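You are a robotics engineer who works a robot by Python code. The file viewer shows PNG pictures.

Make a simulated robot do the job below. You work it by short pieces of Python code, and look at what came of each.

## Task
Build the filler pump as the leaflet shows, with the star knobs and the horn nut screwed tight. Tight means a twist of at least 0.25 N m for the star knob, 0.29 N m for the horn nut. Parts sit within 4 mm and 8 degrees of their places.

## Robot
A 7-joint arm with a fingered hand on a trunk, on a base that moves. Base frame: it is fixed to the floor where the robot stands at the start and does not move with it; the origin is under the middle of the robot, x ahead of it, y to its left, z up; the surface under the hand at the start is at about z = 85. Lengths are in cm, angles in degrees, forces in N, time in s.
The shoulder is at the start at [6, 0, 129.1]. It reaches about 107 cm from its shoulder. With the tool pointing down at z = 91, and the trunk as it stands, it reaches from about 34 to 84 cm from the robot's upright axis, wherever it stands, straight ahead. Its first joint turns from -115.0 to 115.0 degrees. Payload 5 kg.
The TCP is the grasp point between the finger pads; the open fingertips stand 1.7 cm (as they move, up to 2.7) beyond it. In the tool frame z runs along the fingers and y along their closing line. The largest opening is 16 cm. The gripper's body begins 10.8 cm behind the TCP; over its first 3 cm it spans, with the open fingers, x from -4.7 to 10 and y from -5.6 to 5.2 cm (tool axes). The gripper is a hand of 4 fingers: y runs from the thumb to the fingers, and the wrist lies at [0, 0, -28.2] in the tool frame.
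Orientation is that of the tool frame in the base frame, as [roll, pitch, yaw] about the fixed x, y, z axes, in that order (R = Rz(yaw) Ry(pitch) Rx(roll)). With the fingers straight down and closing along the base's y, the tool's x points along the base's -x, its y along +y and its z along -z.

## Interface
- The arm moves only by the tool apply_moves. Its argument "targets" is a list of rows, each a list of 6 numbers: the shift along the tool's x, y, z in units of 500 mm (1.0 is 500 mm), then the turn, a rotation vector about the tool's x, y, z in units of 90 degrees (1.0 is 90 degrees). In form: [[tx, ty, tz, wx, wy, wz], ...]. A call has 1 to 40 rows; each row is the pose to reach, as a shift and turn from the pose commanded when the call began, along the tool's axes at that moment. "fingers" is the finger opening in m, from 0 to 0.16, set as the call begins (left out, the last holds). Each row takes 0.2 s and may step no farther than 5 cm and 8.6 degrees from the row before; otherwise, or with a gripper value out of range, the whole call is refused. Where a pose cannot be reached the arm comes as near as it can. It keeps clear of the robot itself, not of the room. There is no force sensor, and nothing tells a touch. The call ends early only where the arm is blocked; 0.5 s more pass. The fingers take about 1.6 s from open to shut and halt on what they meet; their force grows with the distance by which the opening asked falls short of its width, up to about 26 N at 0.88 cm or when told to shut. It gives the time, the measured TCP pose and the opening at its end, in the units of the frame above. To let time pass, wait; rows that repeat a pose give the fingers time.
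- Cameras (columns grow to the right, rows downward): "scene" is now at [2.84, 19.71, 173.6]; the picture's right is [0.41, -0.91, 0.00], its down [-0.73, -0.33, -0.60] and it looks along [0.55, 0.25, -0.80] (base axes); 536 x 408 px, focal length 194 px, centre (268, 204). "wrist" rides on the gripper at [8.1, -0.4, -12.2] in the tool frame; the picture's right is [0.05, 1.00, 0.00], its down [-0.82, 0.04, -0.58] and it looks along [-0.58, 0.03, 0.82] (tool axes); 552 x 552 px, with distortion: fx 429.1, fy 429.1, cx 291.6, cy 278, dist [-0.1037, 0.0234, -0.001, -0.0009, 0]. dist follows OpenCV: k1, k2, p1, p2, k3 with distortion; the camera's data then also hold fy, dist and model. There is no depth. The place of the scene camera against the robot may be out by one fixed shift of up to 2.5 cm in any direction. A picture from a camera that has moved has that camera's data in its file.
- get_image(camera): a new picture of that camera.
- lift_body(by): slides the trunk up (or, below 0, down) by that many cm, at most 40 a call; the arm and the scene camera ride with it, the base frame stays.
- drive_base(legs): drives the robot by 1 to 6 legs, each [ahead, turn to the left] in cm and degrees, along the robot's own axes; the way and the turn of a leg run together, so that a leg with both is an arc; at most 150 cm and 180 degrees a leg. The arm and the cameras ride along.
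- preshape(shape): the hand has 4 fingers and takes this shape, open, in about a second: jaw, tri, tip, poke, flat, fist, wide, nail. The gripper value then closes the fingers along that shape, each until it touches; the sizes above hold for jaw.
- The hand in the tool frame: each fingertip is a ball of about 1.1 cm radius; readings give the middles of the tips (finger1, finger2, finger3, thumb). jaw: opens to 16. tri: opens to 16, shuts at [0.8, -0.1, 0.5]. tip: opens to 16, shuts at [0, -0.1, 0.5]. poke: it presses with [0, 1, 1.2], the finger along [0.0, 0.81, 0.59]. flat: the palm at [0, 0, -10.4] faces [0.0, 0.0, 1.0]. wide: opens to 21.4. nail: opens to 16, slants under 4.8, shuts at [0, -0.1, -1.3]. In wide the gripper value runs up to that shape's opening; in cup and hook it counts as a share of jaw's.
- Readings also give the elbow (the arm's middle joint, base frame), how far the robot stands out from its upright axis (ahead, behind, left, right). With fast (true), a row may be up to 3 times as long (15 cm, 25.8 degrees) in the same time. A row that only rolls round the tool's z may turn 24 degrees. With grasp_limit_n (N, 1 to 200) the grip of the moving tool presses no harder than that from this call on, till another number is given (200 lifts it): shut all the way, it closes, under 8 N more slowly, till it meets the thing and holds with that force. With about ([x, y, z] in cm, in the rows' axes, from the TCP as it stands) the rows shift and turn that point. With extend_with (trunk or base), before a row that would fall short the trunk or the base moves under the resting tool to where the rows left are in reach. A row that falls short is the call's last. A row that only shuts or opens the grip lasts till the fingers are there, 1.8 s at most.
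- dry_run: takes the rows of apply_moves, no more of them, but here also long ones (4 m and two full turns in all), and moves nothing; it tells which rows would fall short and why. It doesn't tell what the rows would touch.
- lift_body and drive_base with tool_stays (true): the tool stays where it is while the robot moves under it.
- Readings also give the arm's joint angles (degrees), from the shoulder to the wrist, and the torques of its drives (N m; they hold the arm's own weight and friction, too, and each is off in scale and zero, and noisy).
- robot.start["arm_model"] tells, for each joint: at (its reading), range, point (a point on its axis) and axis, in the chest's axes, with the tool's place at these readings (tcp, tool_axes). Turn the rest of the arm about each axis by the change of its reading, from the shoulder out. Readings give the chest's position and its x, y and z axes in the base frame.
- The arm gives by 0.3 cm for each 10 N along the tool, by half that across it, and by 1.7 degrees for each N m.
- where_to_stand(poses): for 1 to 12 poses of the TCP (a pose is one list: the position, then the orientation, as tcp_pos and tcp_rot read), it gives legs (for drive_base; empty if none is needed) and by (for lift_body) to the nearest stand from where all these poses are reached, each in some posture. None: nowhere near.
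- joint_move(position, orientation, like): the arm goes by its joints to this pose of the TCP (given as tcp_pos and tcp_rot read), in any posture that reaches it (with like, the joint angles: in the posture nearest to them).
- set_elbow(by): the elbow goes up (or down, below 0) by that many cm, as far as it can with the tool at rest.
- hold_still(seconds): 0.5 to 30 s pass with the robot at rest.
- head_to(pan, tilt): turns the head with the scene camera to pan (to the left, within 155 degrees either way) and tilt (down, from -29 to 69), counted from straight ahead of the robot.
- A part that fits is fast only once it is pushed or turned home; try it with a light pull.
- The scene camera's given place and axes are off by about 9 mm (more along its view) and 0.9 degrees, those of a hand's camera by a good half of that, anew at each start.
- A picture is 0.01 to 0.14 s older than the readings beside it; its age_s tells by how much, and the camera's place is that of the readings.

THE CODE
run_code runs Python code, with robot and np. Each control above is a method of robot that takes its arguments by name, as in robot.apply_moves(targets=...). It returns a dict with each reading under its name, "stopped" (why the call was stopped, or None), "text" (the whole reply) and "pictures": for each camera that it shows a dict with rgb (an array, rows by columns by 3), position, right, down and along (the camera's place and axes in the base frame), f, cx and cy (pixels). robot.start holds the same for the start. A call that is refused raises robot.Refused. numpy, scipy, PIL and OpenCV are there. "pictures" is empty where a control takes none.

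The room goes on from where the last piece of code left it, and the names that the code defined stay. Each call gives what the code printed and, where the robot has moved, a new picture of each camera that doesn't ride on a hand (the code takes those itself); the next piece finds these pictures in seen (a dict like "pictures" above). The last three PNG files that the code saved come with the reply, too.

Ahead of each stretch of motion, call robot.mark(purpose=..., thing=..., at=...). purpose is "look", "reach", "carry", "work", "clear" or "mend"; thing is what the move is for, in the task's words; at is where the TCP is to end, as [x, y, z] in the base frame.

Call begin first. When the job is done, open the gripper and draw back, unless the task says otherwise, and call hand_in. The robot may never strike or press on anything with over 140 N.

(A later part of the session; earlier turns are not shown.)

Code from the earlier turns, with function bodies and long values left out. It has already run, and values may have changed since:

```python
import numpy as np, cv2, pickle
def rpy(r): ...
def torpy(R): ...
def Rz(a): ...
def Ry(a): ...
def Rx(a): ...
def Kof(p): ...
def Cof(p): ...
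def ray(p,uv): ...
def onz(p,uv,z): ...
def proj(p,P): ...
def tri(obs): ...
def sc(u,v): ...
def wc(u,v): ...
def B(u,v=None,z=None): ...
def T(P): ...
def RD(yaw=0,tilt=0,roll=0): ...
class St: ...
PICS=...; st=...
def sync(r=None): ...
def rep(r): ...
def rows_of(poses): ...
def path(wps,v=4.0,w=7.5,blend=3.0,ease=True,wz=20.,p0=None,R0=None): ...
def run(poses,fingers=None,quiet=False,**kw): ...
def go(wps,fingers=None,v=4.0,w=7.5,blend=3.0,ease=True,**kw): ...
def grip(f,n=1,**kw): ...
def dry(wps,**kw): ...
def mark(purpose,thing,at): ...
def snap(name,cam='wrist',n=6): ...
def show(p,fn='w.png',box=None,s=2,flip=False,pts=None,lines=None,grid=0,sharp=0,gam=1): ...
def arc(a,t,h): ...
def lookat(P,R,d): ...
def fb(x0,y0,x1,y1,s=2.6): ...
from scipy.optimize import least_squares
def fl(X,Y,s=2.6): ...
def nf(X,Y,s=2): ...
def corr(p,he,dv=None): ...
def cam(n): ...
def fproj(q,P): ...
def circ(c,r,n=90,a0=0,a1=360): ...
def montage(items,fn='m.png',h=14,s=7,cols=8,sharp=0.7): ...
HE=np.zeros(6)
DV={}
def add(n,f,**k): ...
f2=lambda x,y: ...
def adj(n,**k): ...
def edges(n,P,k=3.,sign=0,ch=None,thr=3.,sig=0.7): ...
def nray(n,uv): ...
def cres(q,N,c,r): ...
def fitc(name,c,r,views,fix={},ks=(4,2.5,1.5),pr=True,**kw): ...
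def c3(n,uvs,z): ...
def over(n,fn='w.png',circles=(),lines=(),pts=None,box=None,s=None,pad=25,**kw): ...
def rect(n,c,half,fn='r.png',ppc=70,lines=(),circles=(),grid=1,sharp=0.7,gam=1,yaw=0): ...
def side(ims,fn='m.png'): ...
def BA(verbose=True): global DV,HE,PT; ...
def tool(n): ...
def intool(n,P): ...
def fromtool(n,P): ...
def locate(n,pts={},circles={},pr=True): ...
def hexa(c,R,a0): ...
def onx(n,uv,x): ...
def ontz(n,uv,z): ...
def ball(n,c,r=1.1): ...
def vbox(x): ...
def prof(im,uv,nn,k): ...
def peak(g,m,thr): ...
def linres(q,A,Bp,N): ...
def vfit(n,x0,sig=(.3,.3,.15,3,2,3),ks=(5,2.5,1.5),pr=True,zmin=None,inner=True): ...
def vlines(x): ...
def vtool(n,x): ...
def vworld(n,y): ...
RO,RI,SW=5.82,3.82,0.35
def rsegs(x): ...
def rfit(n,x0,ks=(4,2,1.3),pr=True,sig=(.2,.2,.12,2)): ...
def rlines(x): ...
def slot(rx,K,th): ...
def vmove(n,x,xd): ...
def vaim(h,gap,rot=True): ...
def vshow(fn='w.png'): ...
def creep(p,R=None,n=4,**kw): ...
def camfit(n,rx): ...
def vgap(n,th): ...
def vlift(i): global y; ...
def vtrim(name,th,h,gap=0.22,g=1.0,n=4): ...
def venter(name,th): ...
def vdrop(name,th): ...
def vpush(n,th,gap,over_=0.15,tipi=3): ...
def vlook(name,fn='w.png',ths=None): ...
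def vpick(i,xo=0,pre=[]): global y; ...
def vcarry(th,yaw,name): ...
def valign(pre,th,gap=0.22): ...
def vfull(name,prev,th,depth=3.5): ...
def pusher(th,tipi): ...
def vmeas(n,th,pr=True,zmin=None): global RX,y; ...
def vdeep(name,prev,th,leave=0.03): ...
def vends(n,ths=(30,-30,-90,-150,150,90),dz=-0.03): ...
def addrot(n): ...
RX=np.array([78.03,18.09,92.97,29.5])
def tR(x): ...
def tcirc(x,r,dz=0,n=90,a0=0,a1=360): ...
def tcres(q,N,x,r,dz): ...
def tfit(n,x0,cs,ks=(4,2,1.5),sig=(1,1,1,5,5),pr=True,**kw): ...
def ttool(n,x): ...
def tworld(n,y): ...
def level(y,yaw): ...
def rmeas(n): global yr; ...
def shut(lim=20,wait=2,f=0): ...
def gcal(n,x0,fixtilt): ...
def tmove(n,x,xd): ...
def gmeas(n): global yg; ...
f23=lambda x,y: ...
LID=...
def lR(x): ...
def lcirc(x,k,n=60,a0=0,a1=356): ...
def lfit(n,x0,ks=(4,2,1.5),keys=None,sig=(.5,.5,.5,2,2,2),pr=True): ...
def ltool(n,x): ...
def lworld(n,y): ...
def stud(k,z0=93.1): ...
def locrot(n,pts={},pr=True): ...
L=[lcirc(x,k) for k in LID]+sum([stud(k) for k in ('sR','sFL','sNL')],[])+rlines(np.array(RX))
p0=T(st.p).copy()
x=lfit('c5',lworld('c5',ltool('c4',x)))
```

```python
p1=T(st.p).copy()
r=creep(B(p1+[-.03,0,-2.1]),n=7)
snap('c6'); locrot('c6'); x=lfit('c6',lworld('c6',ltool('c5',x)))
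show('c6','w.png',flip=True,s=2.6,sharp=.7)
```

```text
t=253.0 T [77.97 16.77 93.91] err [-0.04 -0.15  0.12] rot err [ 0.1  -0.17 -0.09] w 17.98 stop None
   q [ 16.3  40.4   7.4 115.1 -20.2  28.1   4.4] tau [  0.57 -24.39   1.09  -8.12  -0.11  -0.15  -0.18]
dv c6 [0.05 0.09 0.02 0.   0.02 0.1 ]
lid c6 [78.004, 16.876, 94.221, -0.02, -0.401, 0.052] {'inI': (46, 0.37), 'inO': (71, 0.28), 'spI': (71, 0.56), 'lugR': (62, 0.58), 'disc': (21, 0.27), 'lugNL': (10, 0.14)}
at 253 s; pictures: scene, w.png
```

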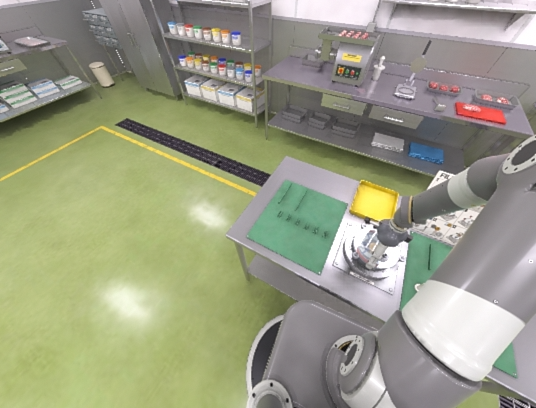

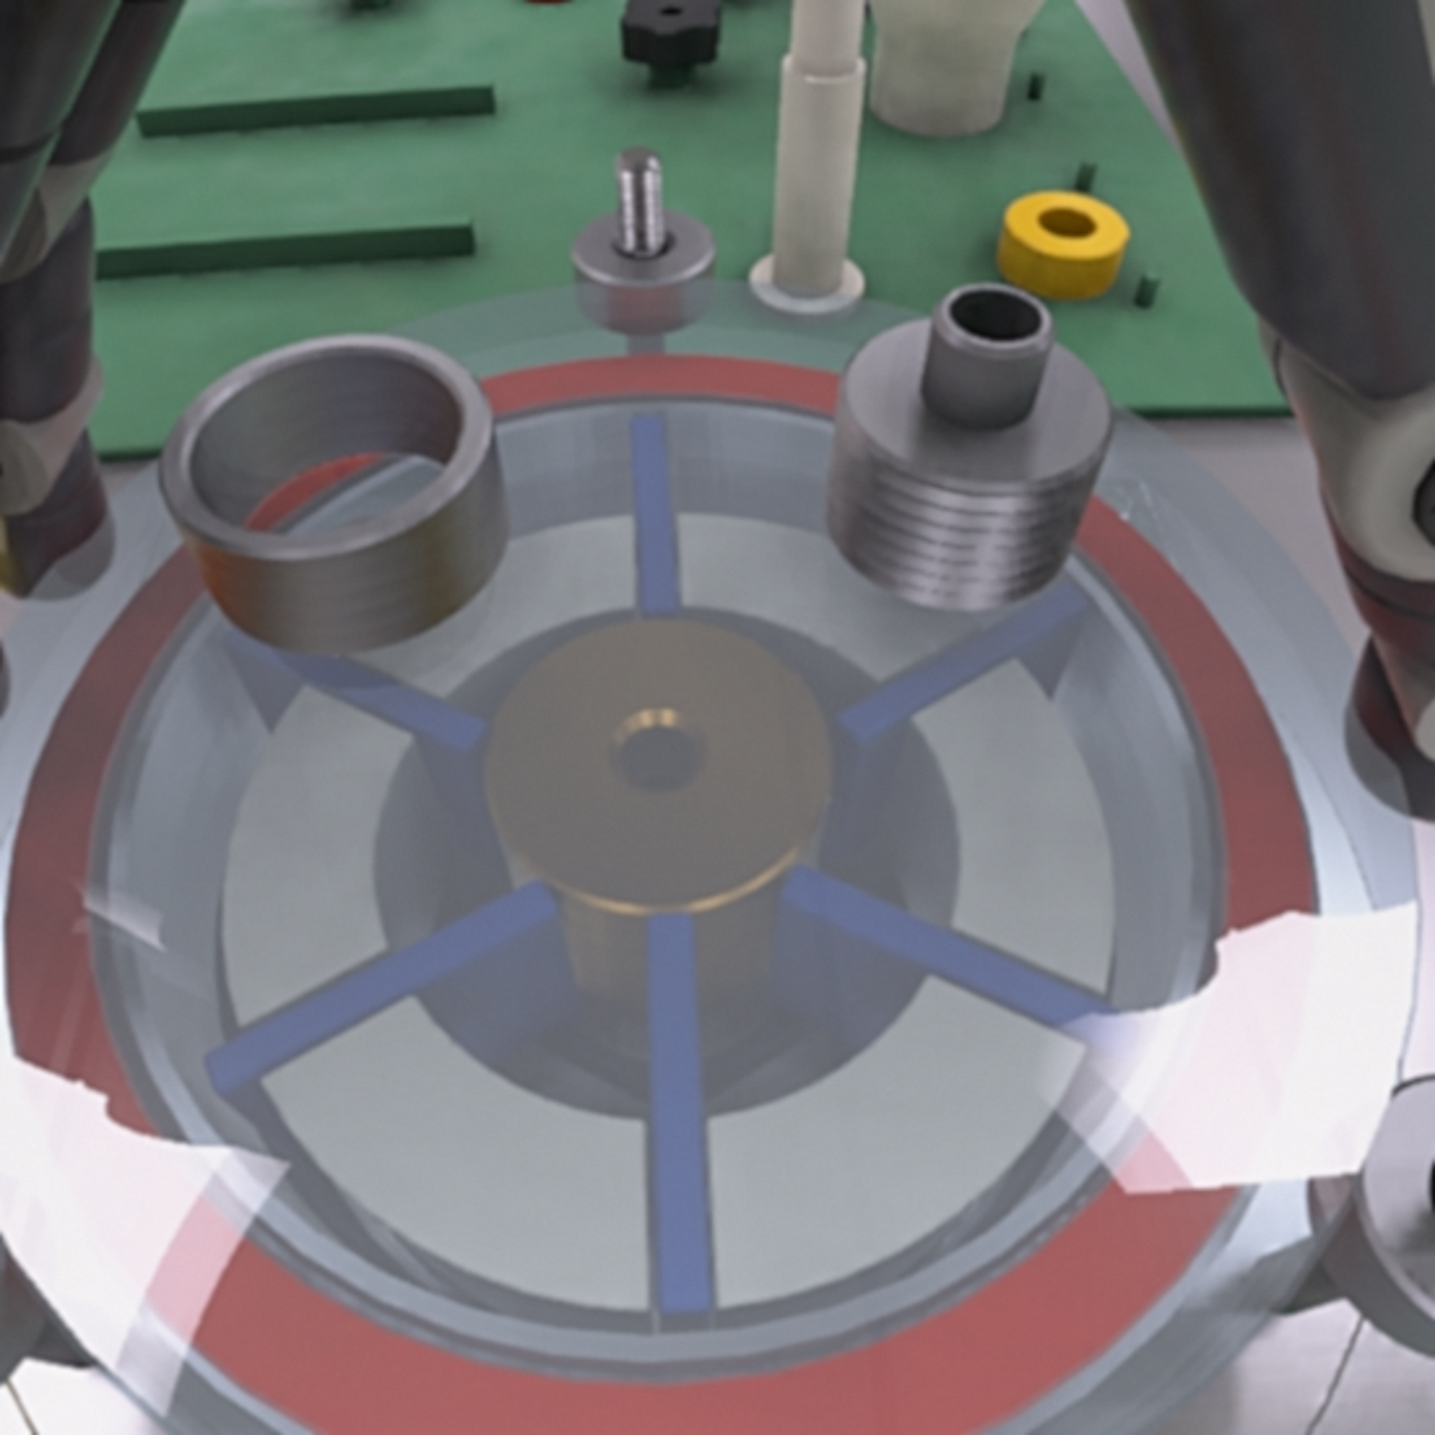

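```python
p1=T(st.p).copy()
r=creep(B(p1+[.02,0,-.4]),n=3)
snap('c7'); locrot('c7'); x=lfit('c7',lworld('c7',ltool('c6',x)))
```

```text
t=253.9 T [78.04 16.77 93.9 ] err [ 0.01 -0.15  0.51] rot err [ 0.18 -0.38 -0.18] w 17.96 stop None
   q [ 16.3  40.5   7.4 115.  -20.2  28.    4.4] tau [  1.2  -18.92  -0.06  -4.51  -0.09  -0.29  -0.11]
dv c7 [-0.16 -0.01  0.09  0.02  0.04 -0.01]
lid c7 [78.014, 16.864, 94.22, -0.016, -0.392, 0.061] {'inI': (46, 0.36), 'inO': (71, 0.28), 'spI': (67, 0.53), 'lugR': (65, 0.6), 'disc': (19, 0.28), 'lugNL': (10, 0.16)}
at 254 s; pictures: scene
```

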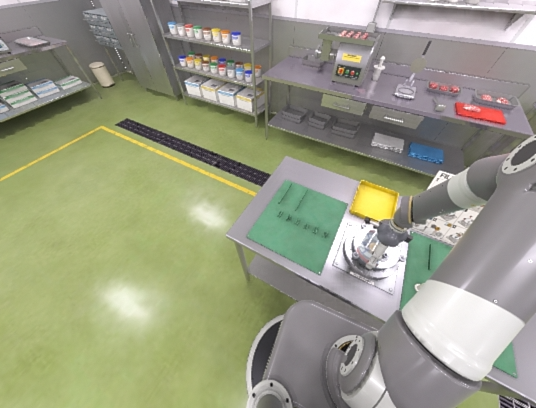

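```python
LX=x.copy()
print(list(PICS))
K0={'kA':(90.5,-30.5,88.5),'kB':(78.8,-21,88.5),'kC':(75.6,-30,88.5)}
it=[]
for n in PICS:
    if PICS[n]['cam']!='wrist': continue
    q=cam(n)
    for k,p in K0.items():
        d=(np.array(p)-q['position'])@np.array(q['along']); uv=fproj(q,p)[0]
        if d>5 and 10<uv.min() and uv.max()<545 and np.linalg.norm(np.array(p)-q['position'])<d*1.5: it.append((n,k+' %d'%d,uv))
print([(a,b) for a,b,c in it])
montage(it[:24],'m.png',h=36,s=3,cols=6)
```

```text
['w0', 's0', 'w1', 's1', 'w2', 'L1', 'L2', 'w3', 'w4', 'w5', 'w6', 'g1', 'p1', 'p2', 'p3', 'w7', 'w8', 'g2', 'g3', 'p4', 'p5', 'p6', 'p7', 'v1', 'v2', 'v3', 'v4', 'v5', 'v6', 'v7', 'v8', 'v9', 'v10', 'v11', 'v12', 'vh1', 'vg1', 'vl1', 'vb1', 'vb2', 'vb3', 'vb4', 'vb5', 'vb6', 'vb7', 'vh2', 'vg2', 'vl2', 'vc1', 'vc2a', 'vc2b', 'vc3', 'vc4', 'vc5', 'vh3', 'vg3', 'vl3', 'vd1', 'vd2a', 'vd3', 'vd4', 'vd5', 'vd6', 'vd7', 'vh4', 'vg4', 'vl4', 've1', 've2a', 've3', 've4', 've5', 've6', 've7', 'vh5', 'vg5', 'vl5', 'vf1', 'vf2a', 'vf2b', 'vf2c', 'vf3', 'vf4', 'vf5', 'vf6', 'vf7', 'r1', 'r2', 'r3', 'r4', 'r5', 'r6', 'r7', 'r8', 'o1', 'o2', 'o3', 'o4', 'o5', 'o6', 'o7', 'o8', 'c0', 'c1', 'c2', 'c3', 'c4', 'c5', 'c6', 'c7']
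[('w0', 'kA 70'), ('w0', 'kB 62'), ('w3', 'kA 44'), ('w3', 'kB 37'), ('w3', 'kC 36'), ('vc1', 'kA 45'), ('vc1', 'kB 39'), ('vc1', 'kC 44'), ('vc2a', 'kA 45'), ('vc2a', 'kB 39'), ('vc2b', 'kA 45'), ('vc2b', 'kB 38'), ('vc3', 'kA 44'), ('vc3', 'kB 38'), ('vc4', 'kB 36'), ('vc5', 'kB 36'), ('vf1', 'kB 46'), ('c1', 'kA 29'), ('c1', 'kB 24'), ('c1', 'kC 29'), ('c2', 'kA 23'), ('c2', 'kB 18'), ('c2', 'kC 23'), ('c3', 'kA 26'), ('c3', 'kB 20'), ('c3', 'kC 26'), ('c4', 'kB 43'), ('c5', 'kB 42')]
at 254 s; pictures: m.png
```

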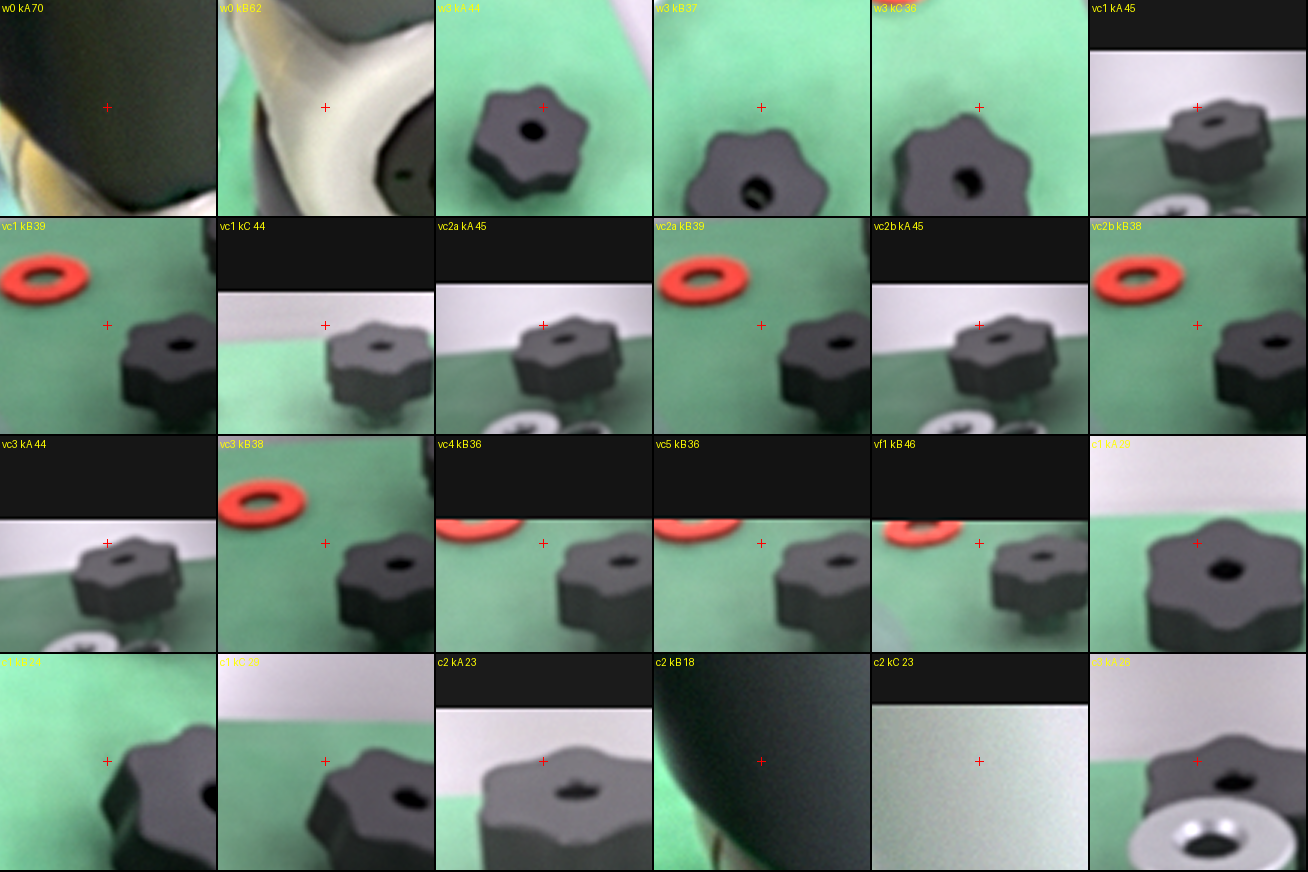

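```python
def mpx(i,X,Y,h=36,s=3,cols=6,items=None):
    items=items or it; W=2*h*s; c=(W-1)/2; x0=(i%cols)*(W+2); y0=(i//cols)*(W+2); uv=items[i][2]
    return uv-np.array([X-x0-c,Y-y0-c])/s
KO={'kA':[('w3',mpx(2,532,131)),('vc1',mpx(5,1213,122)),('c1',mpx(17,1225,570)),('c2',mpx(20,577,791)),('c4',fl(376,19))],
    'kB':[('w3',mpx(3,757,192)),('vc1',mpx(6,181,345)),('c4',fl(672,99)),('c5',fl(675,63))],
    'kC':[('w3',mpx(4,967,183)),('vc1',mpx(7,381,346)),('c1',mpx(19,410,798)),('c4',fl(726,11))]}
for k,o in KO.items():
    X,e=tri([(cam(n),uv) for n,uv in o]); PT[k]=X; print(k,X,e)
side([rect('w3',PT[k],3,None,ppc=70) for k in KO],'m.png')
side([rect('c1',PT[k],3,None,ppc=70) for k in KO],'m2.png')
show('c1','w.png',flip=True,s=2.6,sharp=.7,gam=.8)
```

```text
kA [ 89.87 -29.93  88.16] [array([-0. ,  0.1]), array([-0.1, -0. ]), array([-0.1,  0. ]), array([-0.2,  0. ]), array([ 0.3, -0.1])]
kB [ 76.49 -20.27  88.14] [array([-0. , -0.5]), array([-0.2,  0.3]), array([0.1, 0.1]), array([ 0.4, -0.3])]
kC [ 73.68 -28.98  88.16] [array([-0.3, -0.1]), array([0.1, 0.4]), array([-0.1, -0.8]), array([ 0.2, -0. ])]
at 254 s; pictures: m.png, m2.png, w.png
```

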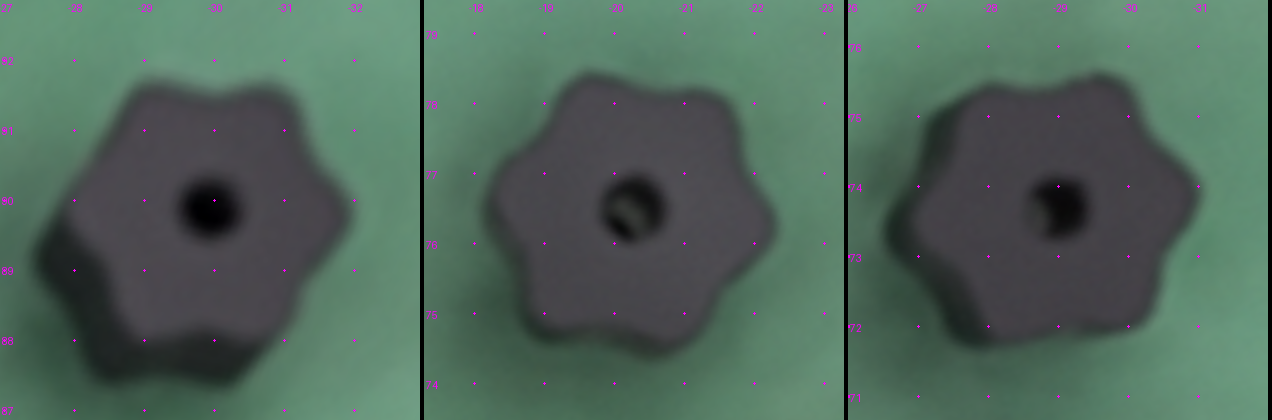

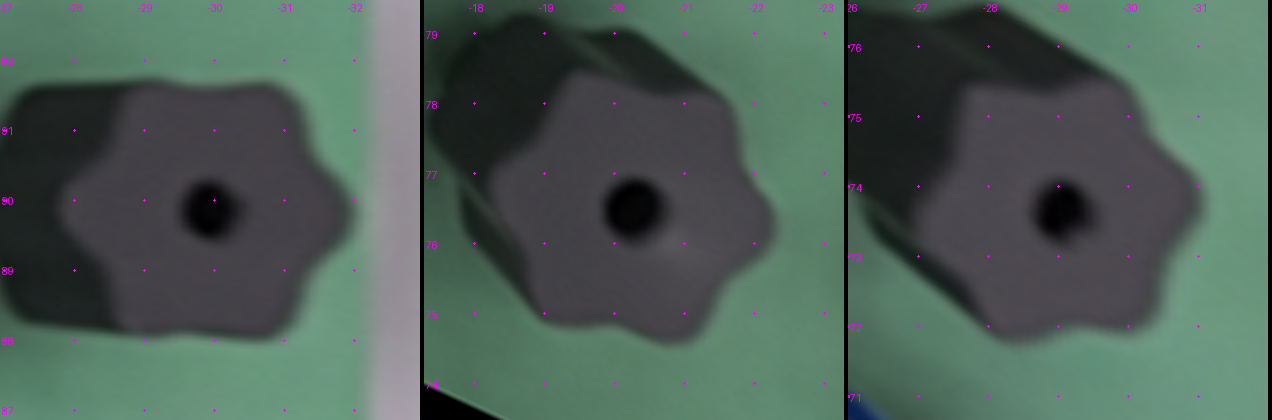

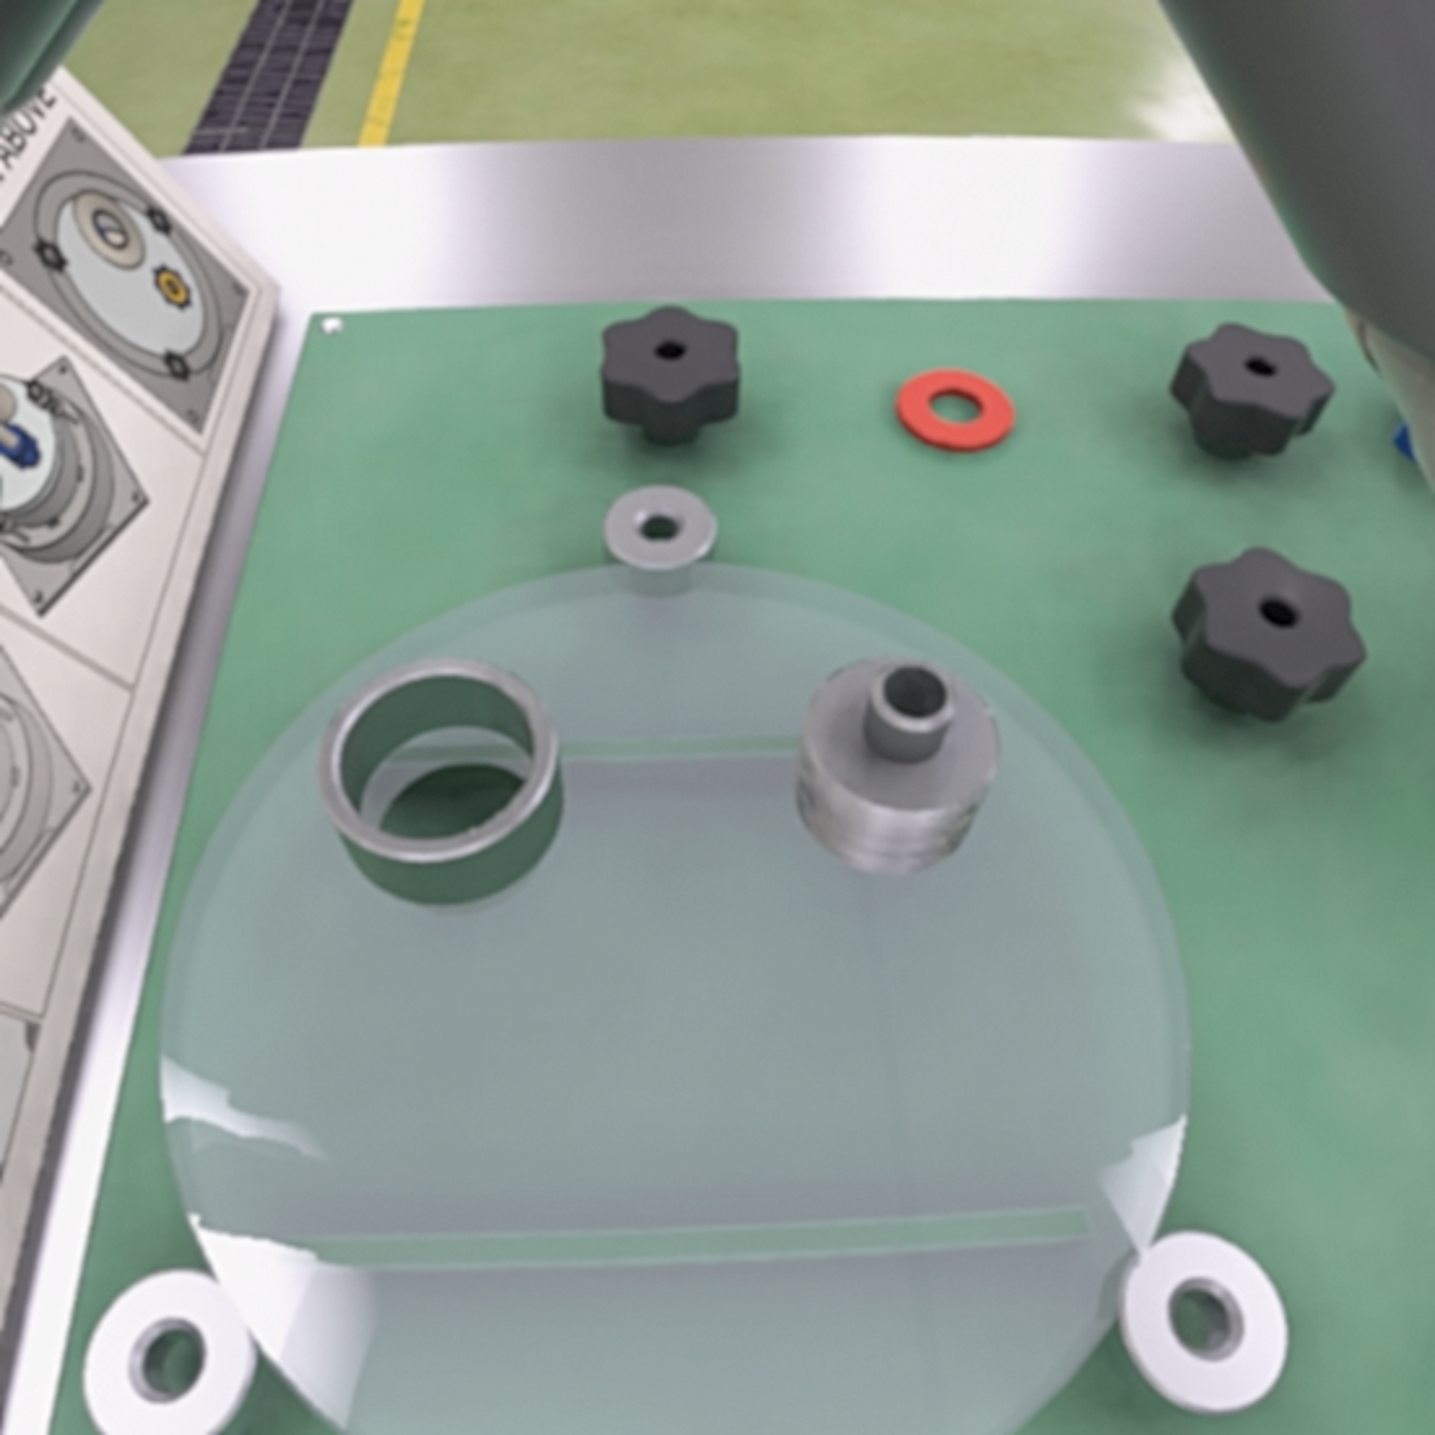

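```python
show('w3','w.png',flip=True,s=2.6,sharp=.7)
show('c0','w2.png',flip=True,s=2.6,sharp=.7)
print(T(PICS['c0']['tcp']),T(PICS['w3']['tcp']))
it=[]
for n in PICS:
    if PICS[n]['cam']!='wrist': continue
    q=cam(n)
    for k,p in {'nut':(65,-28,88)}.items():
        d=(np.array(p)-q['position'])@np.array(q['along']); uv=fproj(q,p)[0]
        if d>5 and 0<uv.min() and uv.max()<552 and np.linalg.norm(np.array(p)-q['position'])<d*1.5: it.append((n,k+' %d'%d,uv))
print([(a,b) for a,b,c in it])
montage(it[:12],'m.png',h=60,s=3,cols=4)
```

```text
[ 77.89  17.32 101.43] [ 76.08 -15.89 112.77]
[('w3', 'nut 31'), ('vc1', 'nut 42'), ('vc2a', 'nut 42'), ('vc2b', 'nut 42'), ('vc3', 'nut 41'), ('c4', 'nut 48')]
at 254 s; pictures: w.png, w2.png, m.png
```

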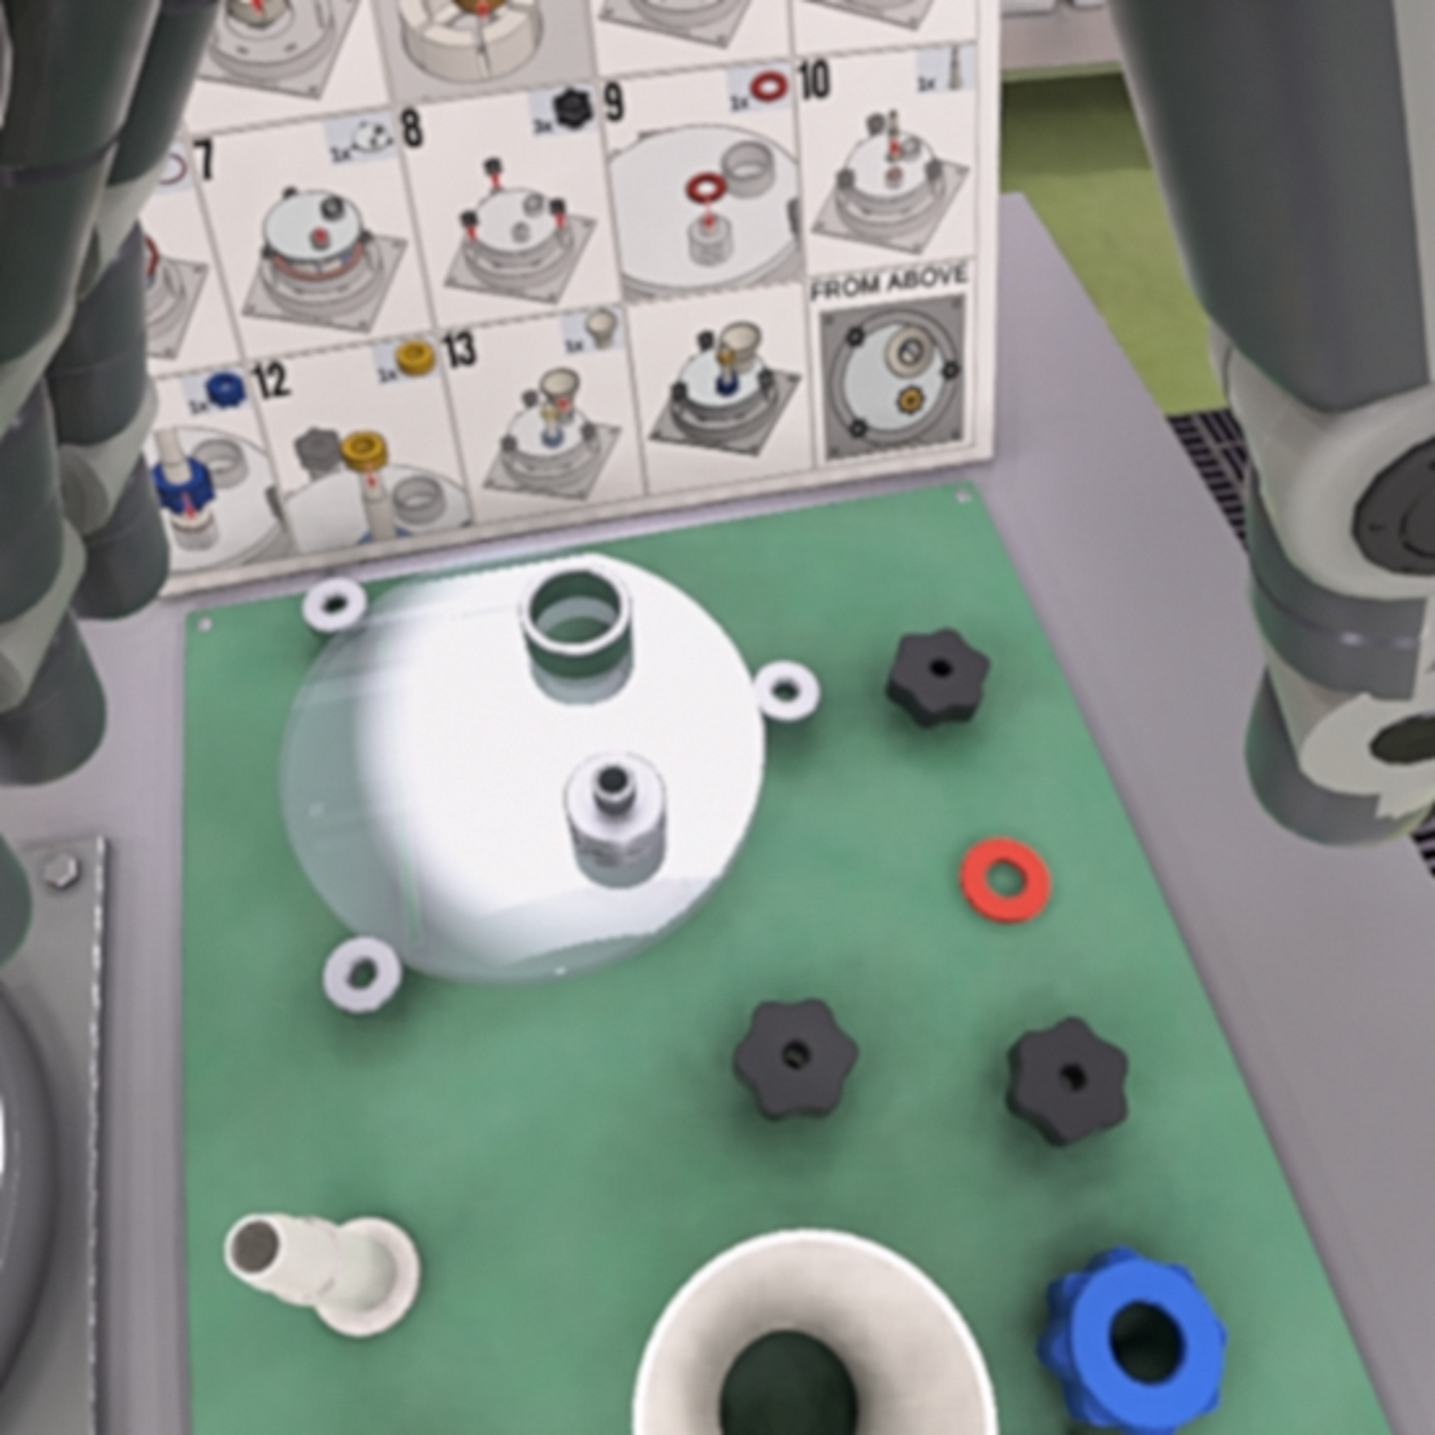

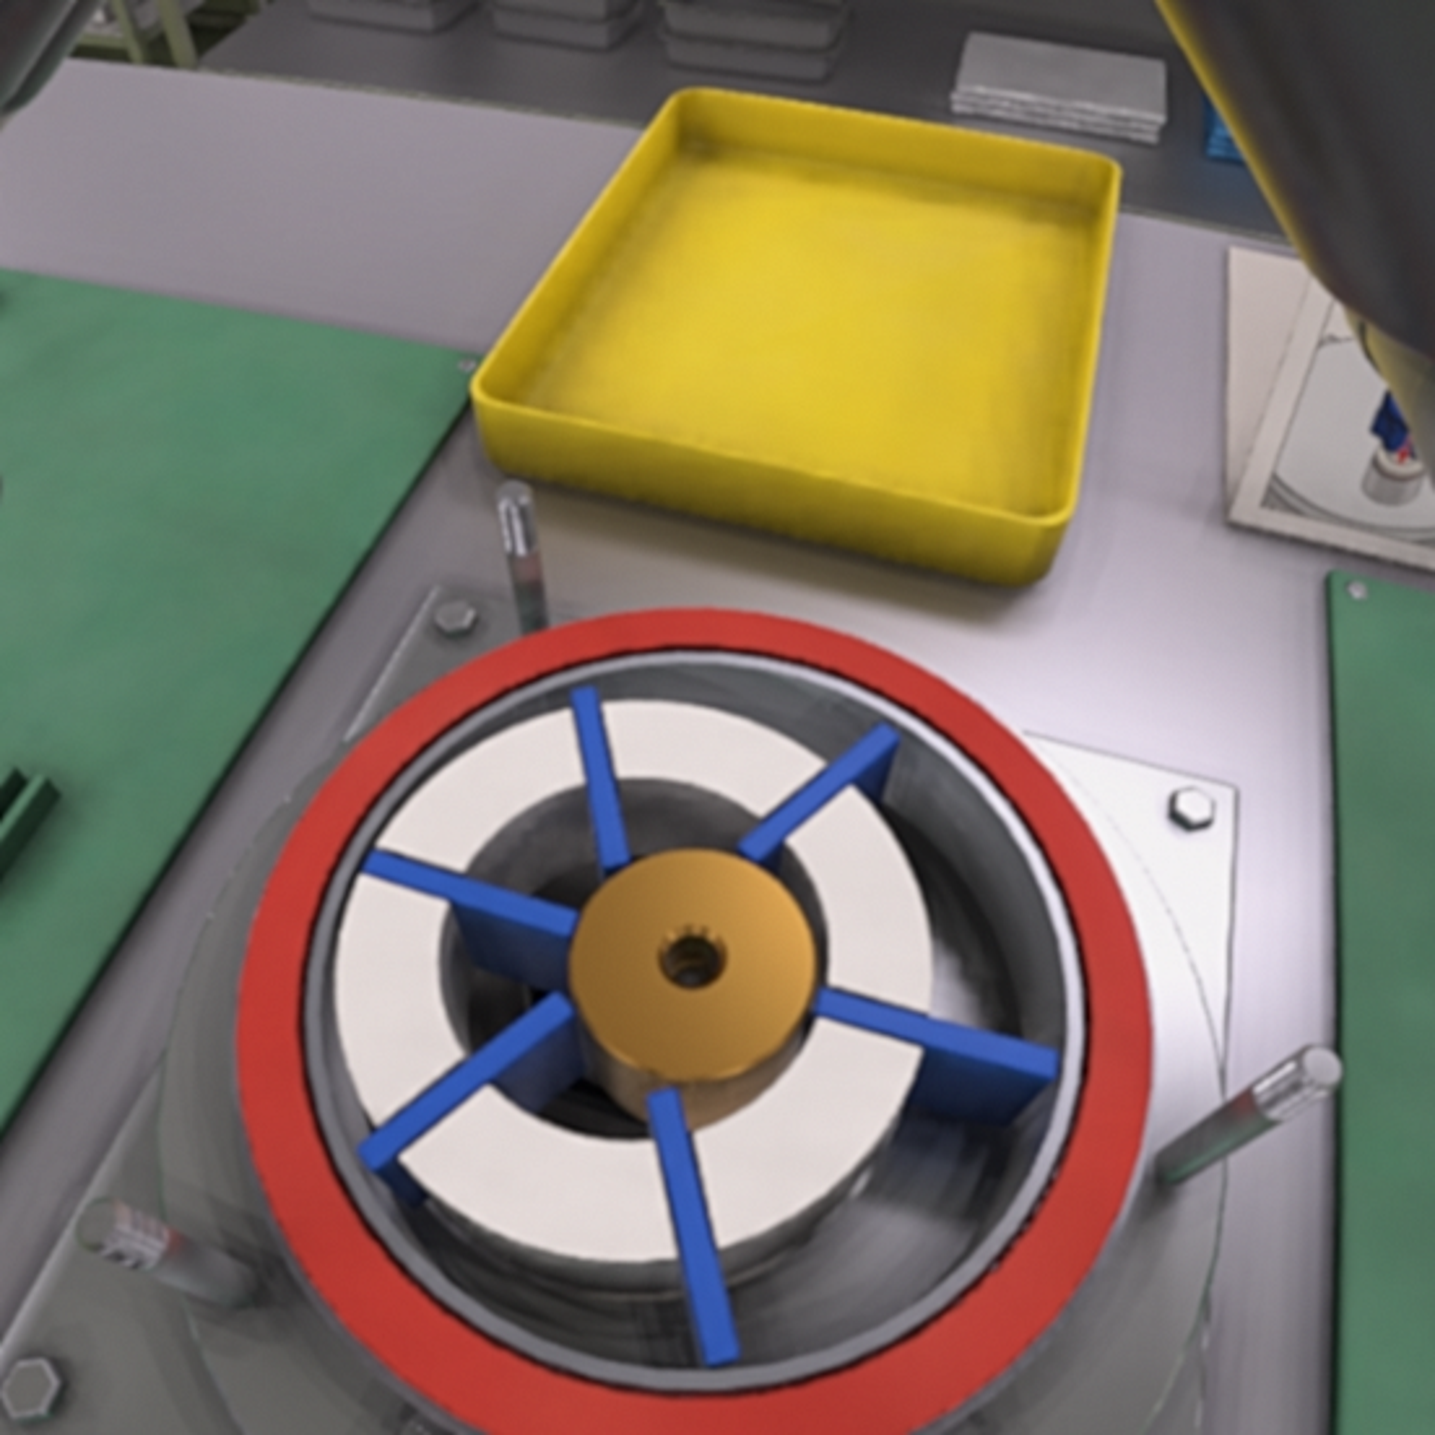

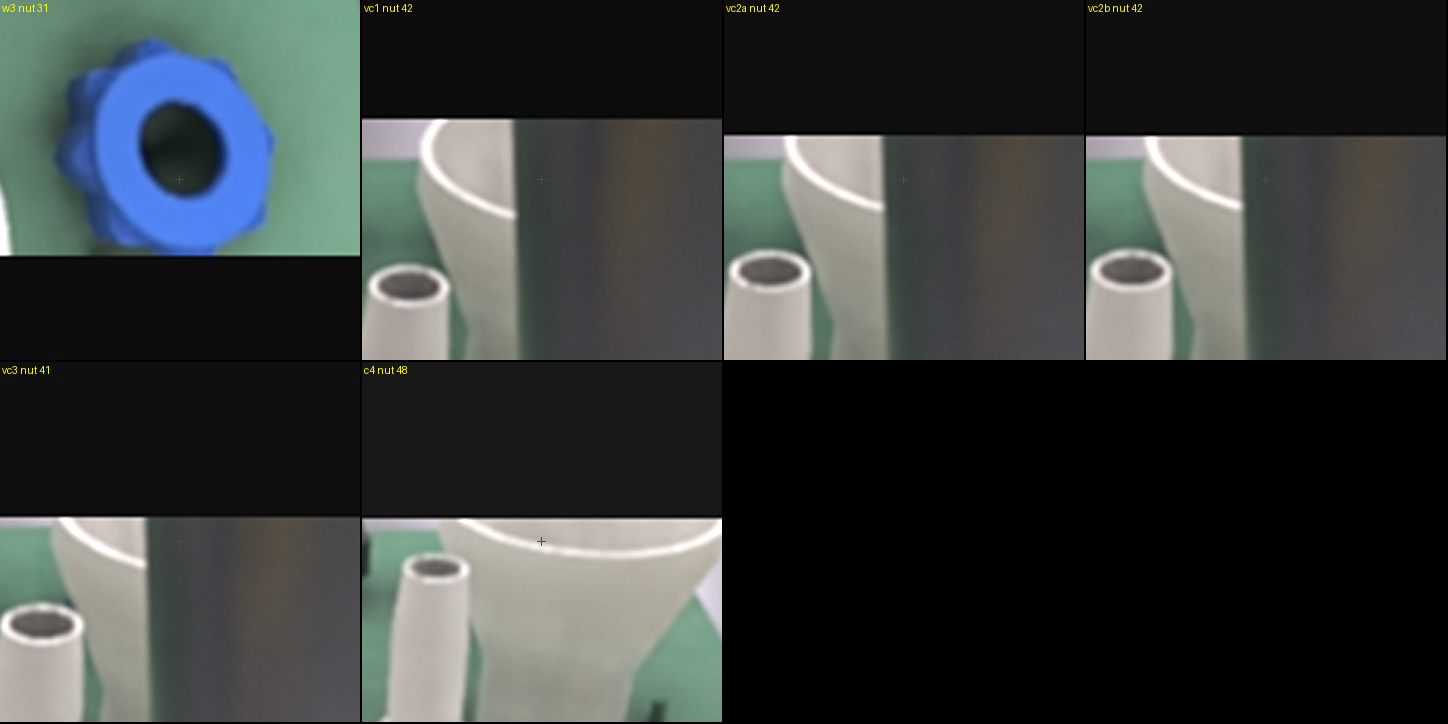

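```python
for z in (92,93,94,95):
    print(z,c3('w3',[fl(634,1410),fl(700,1272),fl(810,1229),fl(930,1272),fl(996,1410)],z),c3('c4',[fl(832,5),fl(880,24),fl(960,33),fl(1040,26),fl(1080,5)],z))
print('seal',tri([(cam('w3'),fl(1006,879)),(cam('c1'),fl(955,405)),(cam('c4'),fl(559,57))]))
print(robot.start['arm_model'])
print(st.last['text'])
for k,yaw in (('kB',-35),('kC',-24),('kA',-31)):
    p=PT[k]+[0,0,-.2]
    print(k,robot.dry_run(targets=rows_of([(B(p+[0,0,15]),RD(yaw)),(B(p),RD(yaw))]))['text'])
```

```text
92 (array([ 66.35, -17.73,  92.  ]), np.float64(4.734598871786392)) (array([ 65.65, -22.22,  92.  ]), np.float64(5.588069293130737))
93 (array([ 66.42, -17.63,  93.  ]), np.float64(4.592085720340259)) (array([ 66.37, -19.45,  93.  ]), np.float64(5.262982294248095))
94 (array([ 66.49, -17.53,  94.  ]), np.float64(4.4495725688940695)) (array([ 67.09, -16.68,  94.  ]), np.float64(4.937895295362918))
95 (array([ 66.57, -17.43,  95.  ]), np.float64(4.307059417447849)) (array([ 67.81, -13.9 ,  95.  ]), np.float64(4.612808296479345))
seal (array([ 81.56, -30.21,  85.85]), [array([-0.2, -0.1]), array([-0.2, -0.4]), array([0.2, 0.1])])
{'at': [-28.78, 29.68, 33.71, 91.04, -39.14, 76.27, -44.78], 'range': [[-112.0, 112.0], [-18.0, 155.0], [-147.0, 147.0], [2.0, 147.0], [-164.0, 164.0], [-164.0, 164.0], [-172.0, 172.0]], 'point': [[6.0, -0.03, -9.99], [5.99, -0.03, 0.01], [11.03, 2.74, 10.09], [24.23, 12.49, 31.99], [30.48, 23.93, 30.02], [40.06, 46.12, 18.59], [40.06, 46.12, 11.59]], 'axis': [[0.0, 0.0002, -1.0], [-0.4814, 0.8765, 0.0002], [0.434, 0.2382, 0.8689], [-0.8231, 0.4969, 0.2749], [0.3583, 0.83, -0.4275], [-0.6144, 0.6104, -0.4999], [0.0002, 0.0007, -1.0]], 'slides': [False, False, False, False, False, False, False], 'tcp': [40.07, 46.14, -9.58], 'tool_axes': [[-1.0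, 0.0003, -0.0002], [0.0002, 1.0, 0.0007], [0.0002, 0.0007, -1.0]]}
time: 253.9
tcp_pos: [65.44, 45.7, 93.9]
tcp_rot: [178.8, 0.6, 107.6]
gripper_width: 17.96
shape: wide
fingertips: [[2.97, 9.77, 0.15], [-0.03, 10.16, -0.11], [-2.96, 9.73, 0.16], [0.07, -10.46, -0.18]]
joint angles: [16.3, 40.5, 7.4, 115.0, -20.2, 28.0, 4.4]
joint torques: [1.2, -18.92, -0.06, -4.51, -0.09, -0.29, -0.11]
elbow: [46.7, 37.2, 156.01]
joints allow a turn about the tool's z of: [250.0, -210.0]
trunk travel left (down, up): [-90.1, 8.9]
robot x, y, heading: [13.73, 28.44, 28.2]
stands out: [65.4, 30.2, 34.5, 34.5]
chest position: [13.93, 28.13, 129.17]
chest axes: [[0.8827, 0.47, 0.0005], [-0.47, 0.8827, -0.0002], [-0.0005, -0.0001, 1.0]]
head pan, tilt: [24.4, 52.9]
kB every row is in reach
fingertips at the last pose, as now bent (base frame): [[77.6, 21.1, 87.9], [80.6, 20.8, 88.1], [83.4, 19.8, 87.8], [76.2, 0.7, 88.2]]
kC every row is in reach
fingertips at the last pose, as now bent (base frame): [[76.4, 11.6, 87.9], [79.4, 11.9, 88.1], [82.4, 11.5, 87.8], [79.0, -8.7, 88.2]]
kA would fall short: row 1, 2 (row 1: the arm is stretched; short by 0.7 cm and 1.0 degrees; no clear posture reaches the last pose from here; it does with the base 10.0 cm ahead and 0.0 to the left and the trunk moved by -15.0; it does with the tool turned by [-4.0, -30.0, 0.0] degrees about the base axes; with extend_with the robot looks for a place from which the rows are in reach)
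fingertips at the last pose, as now bent (base frame): [[92.9, 17.3, 87.9], [95.9, 17.2, 88.1], [98.9, 16.4, 87.8], [93.0, -3.2, 88.2]]
at 254 s; pictures: scene
```

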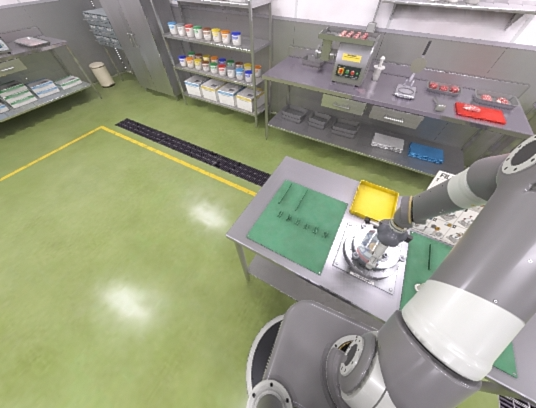

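```python
snap('s2','scene')
q=cam('s2')
print('table edge',onz(q,[(228,235),(290,158),(383,322),(490,378)],85))
print('shelf',onz(q,[(247,268),(300,303)],25),onz(q,[(247,280)],0))
c=T([13.73,28.44,0])
over('s2','w.png',lines=[circ([c[0],c[1],z],r) for z,r in((30,30.2),(30,34.5))],box=(150,130,536,408),s=3.5)
print(robot.where_to_stand(poses=[list(B(PT['kA']+[0,0,dz]))+list(torpy(RD(-31))) for dz in (-.3,14)]))
```

```text
table edge [[ 55.63  81.6   85.  ]
 [125.64  80.28  85.  ]
 [ 54.89   5.73  85.  ]
 [ 55.8  -29.03  85.  ]]
shelf [[60.92 79.64 25.  ]
 [58.73 34.3  25.  ]] [58.3  80.48  0.  ]
{'stopped': None, 'text': 'legs: [[0.0, 81.9], [-53.03, 0.0], [0.0, -81.9]]\nby: 0.0', 'legs': [[0.0, 81.9], [-53.03, 0.0], [0.0, -81.9]], 'by': 0.0, 'pictures': {}}
at 254 s; pictures: scene, w.png
```

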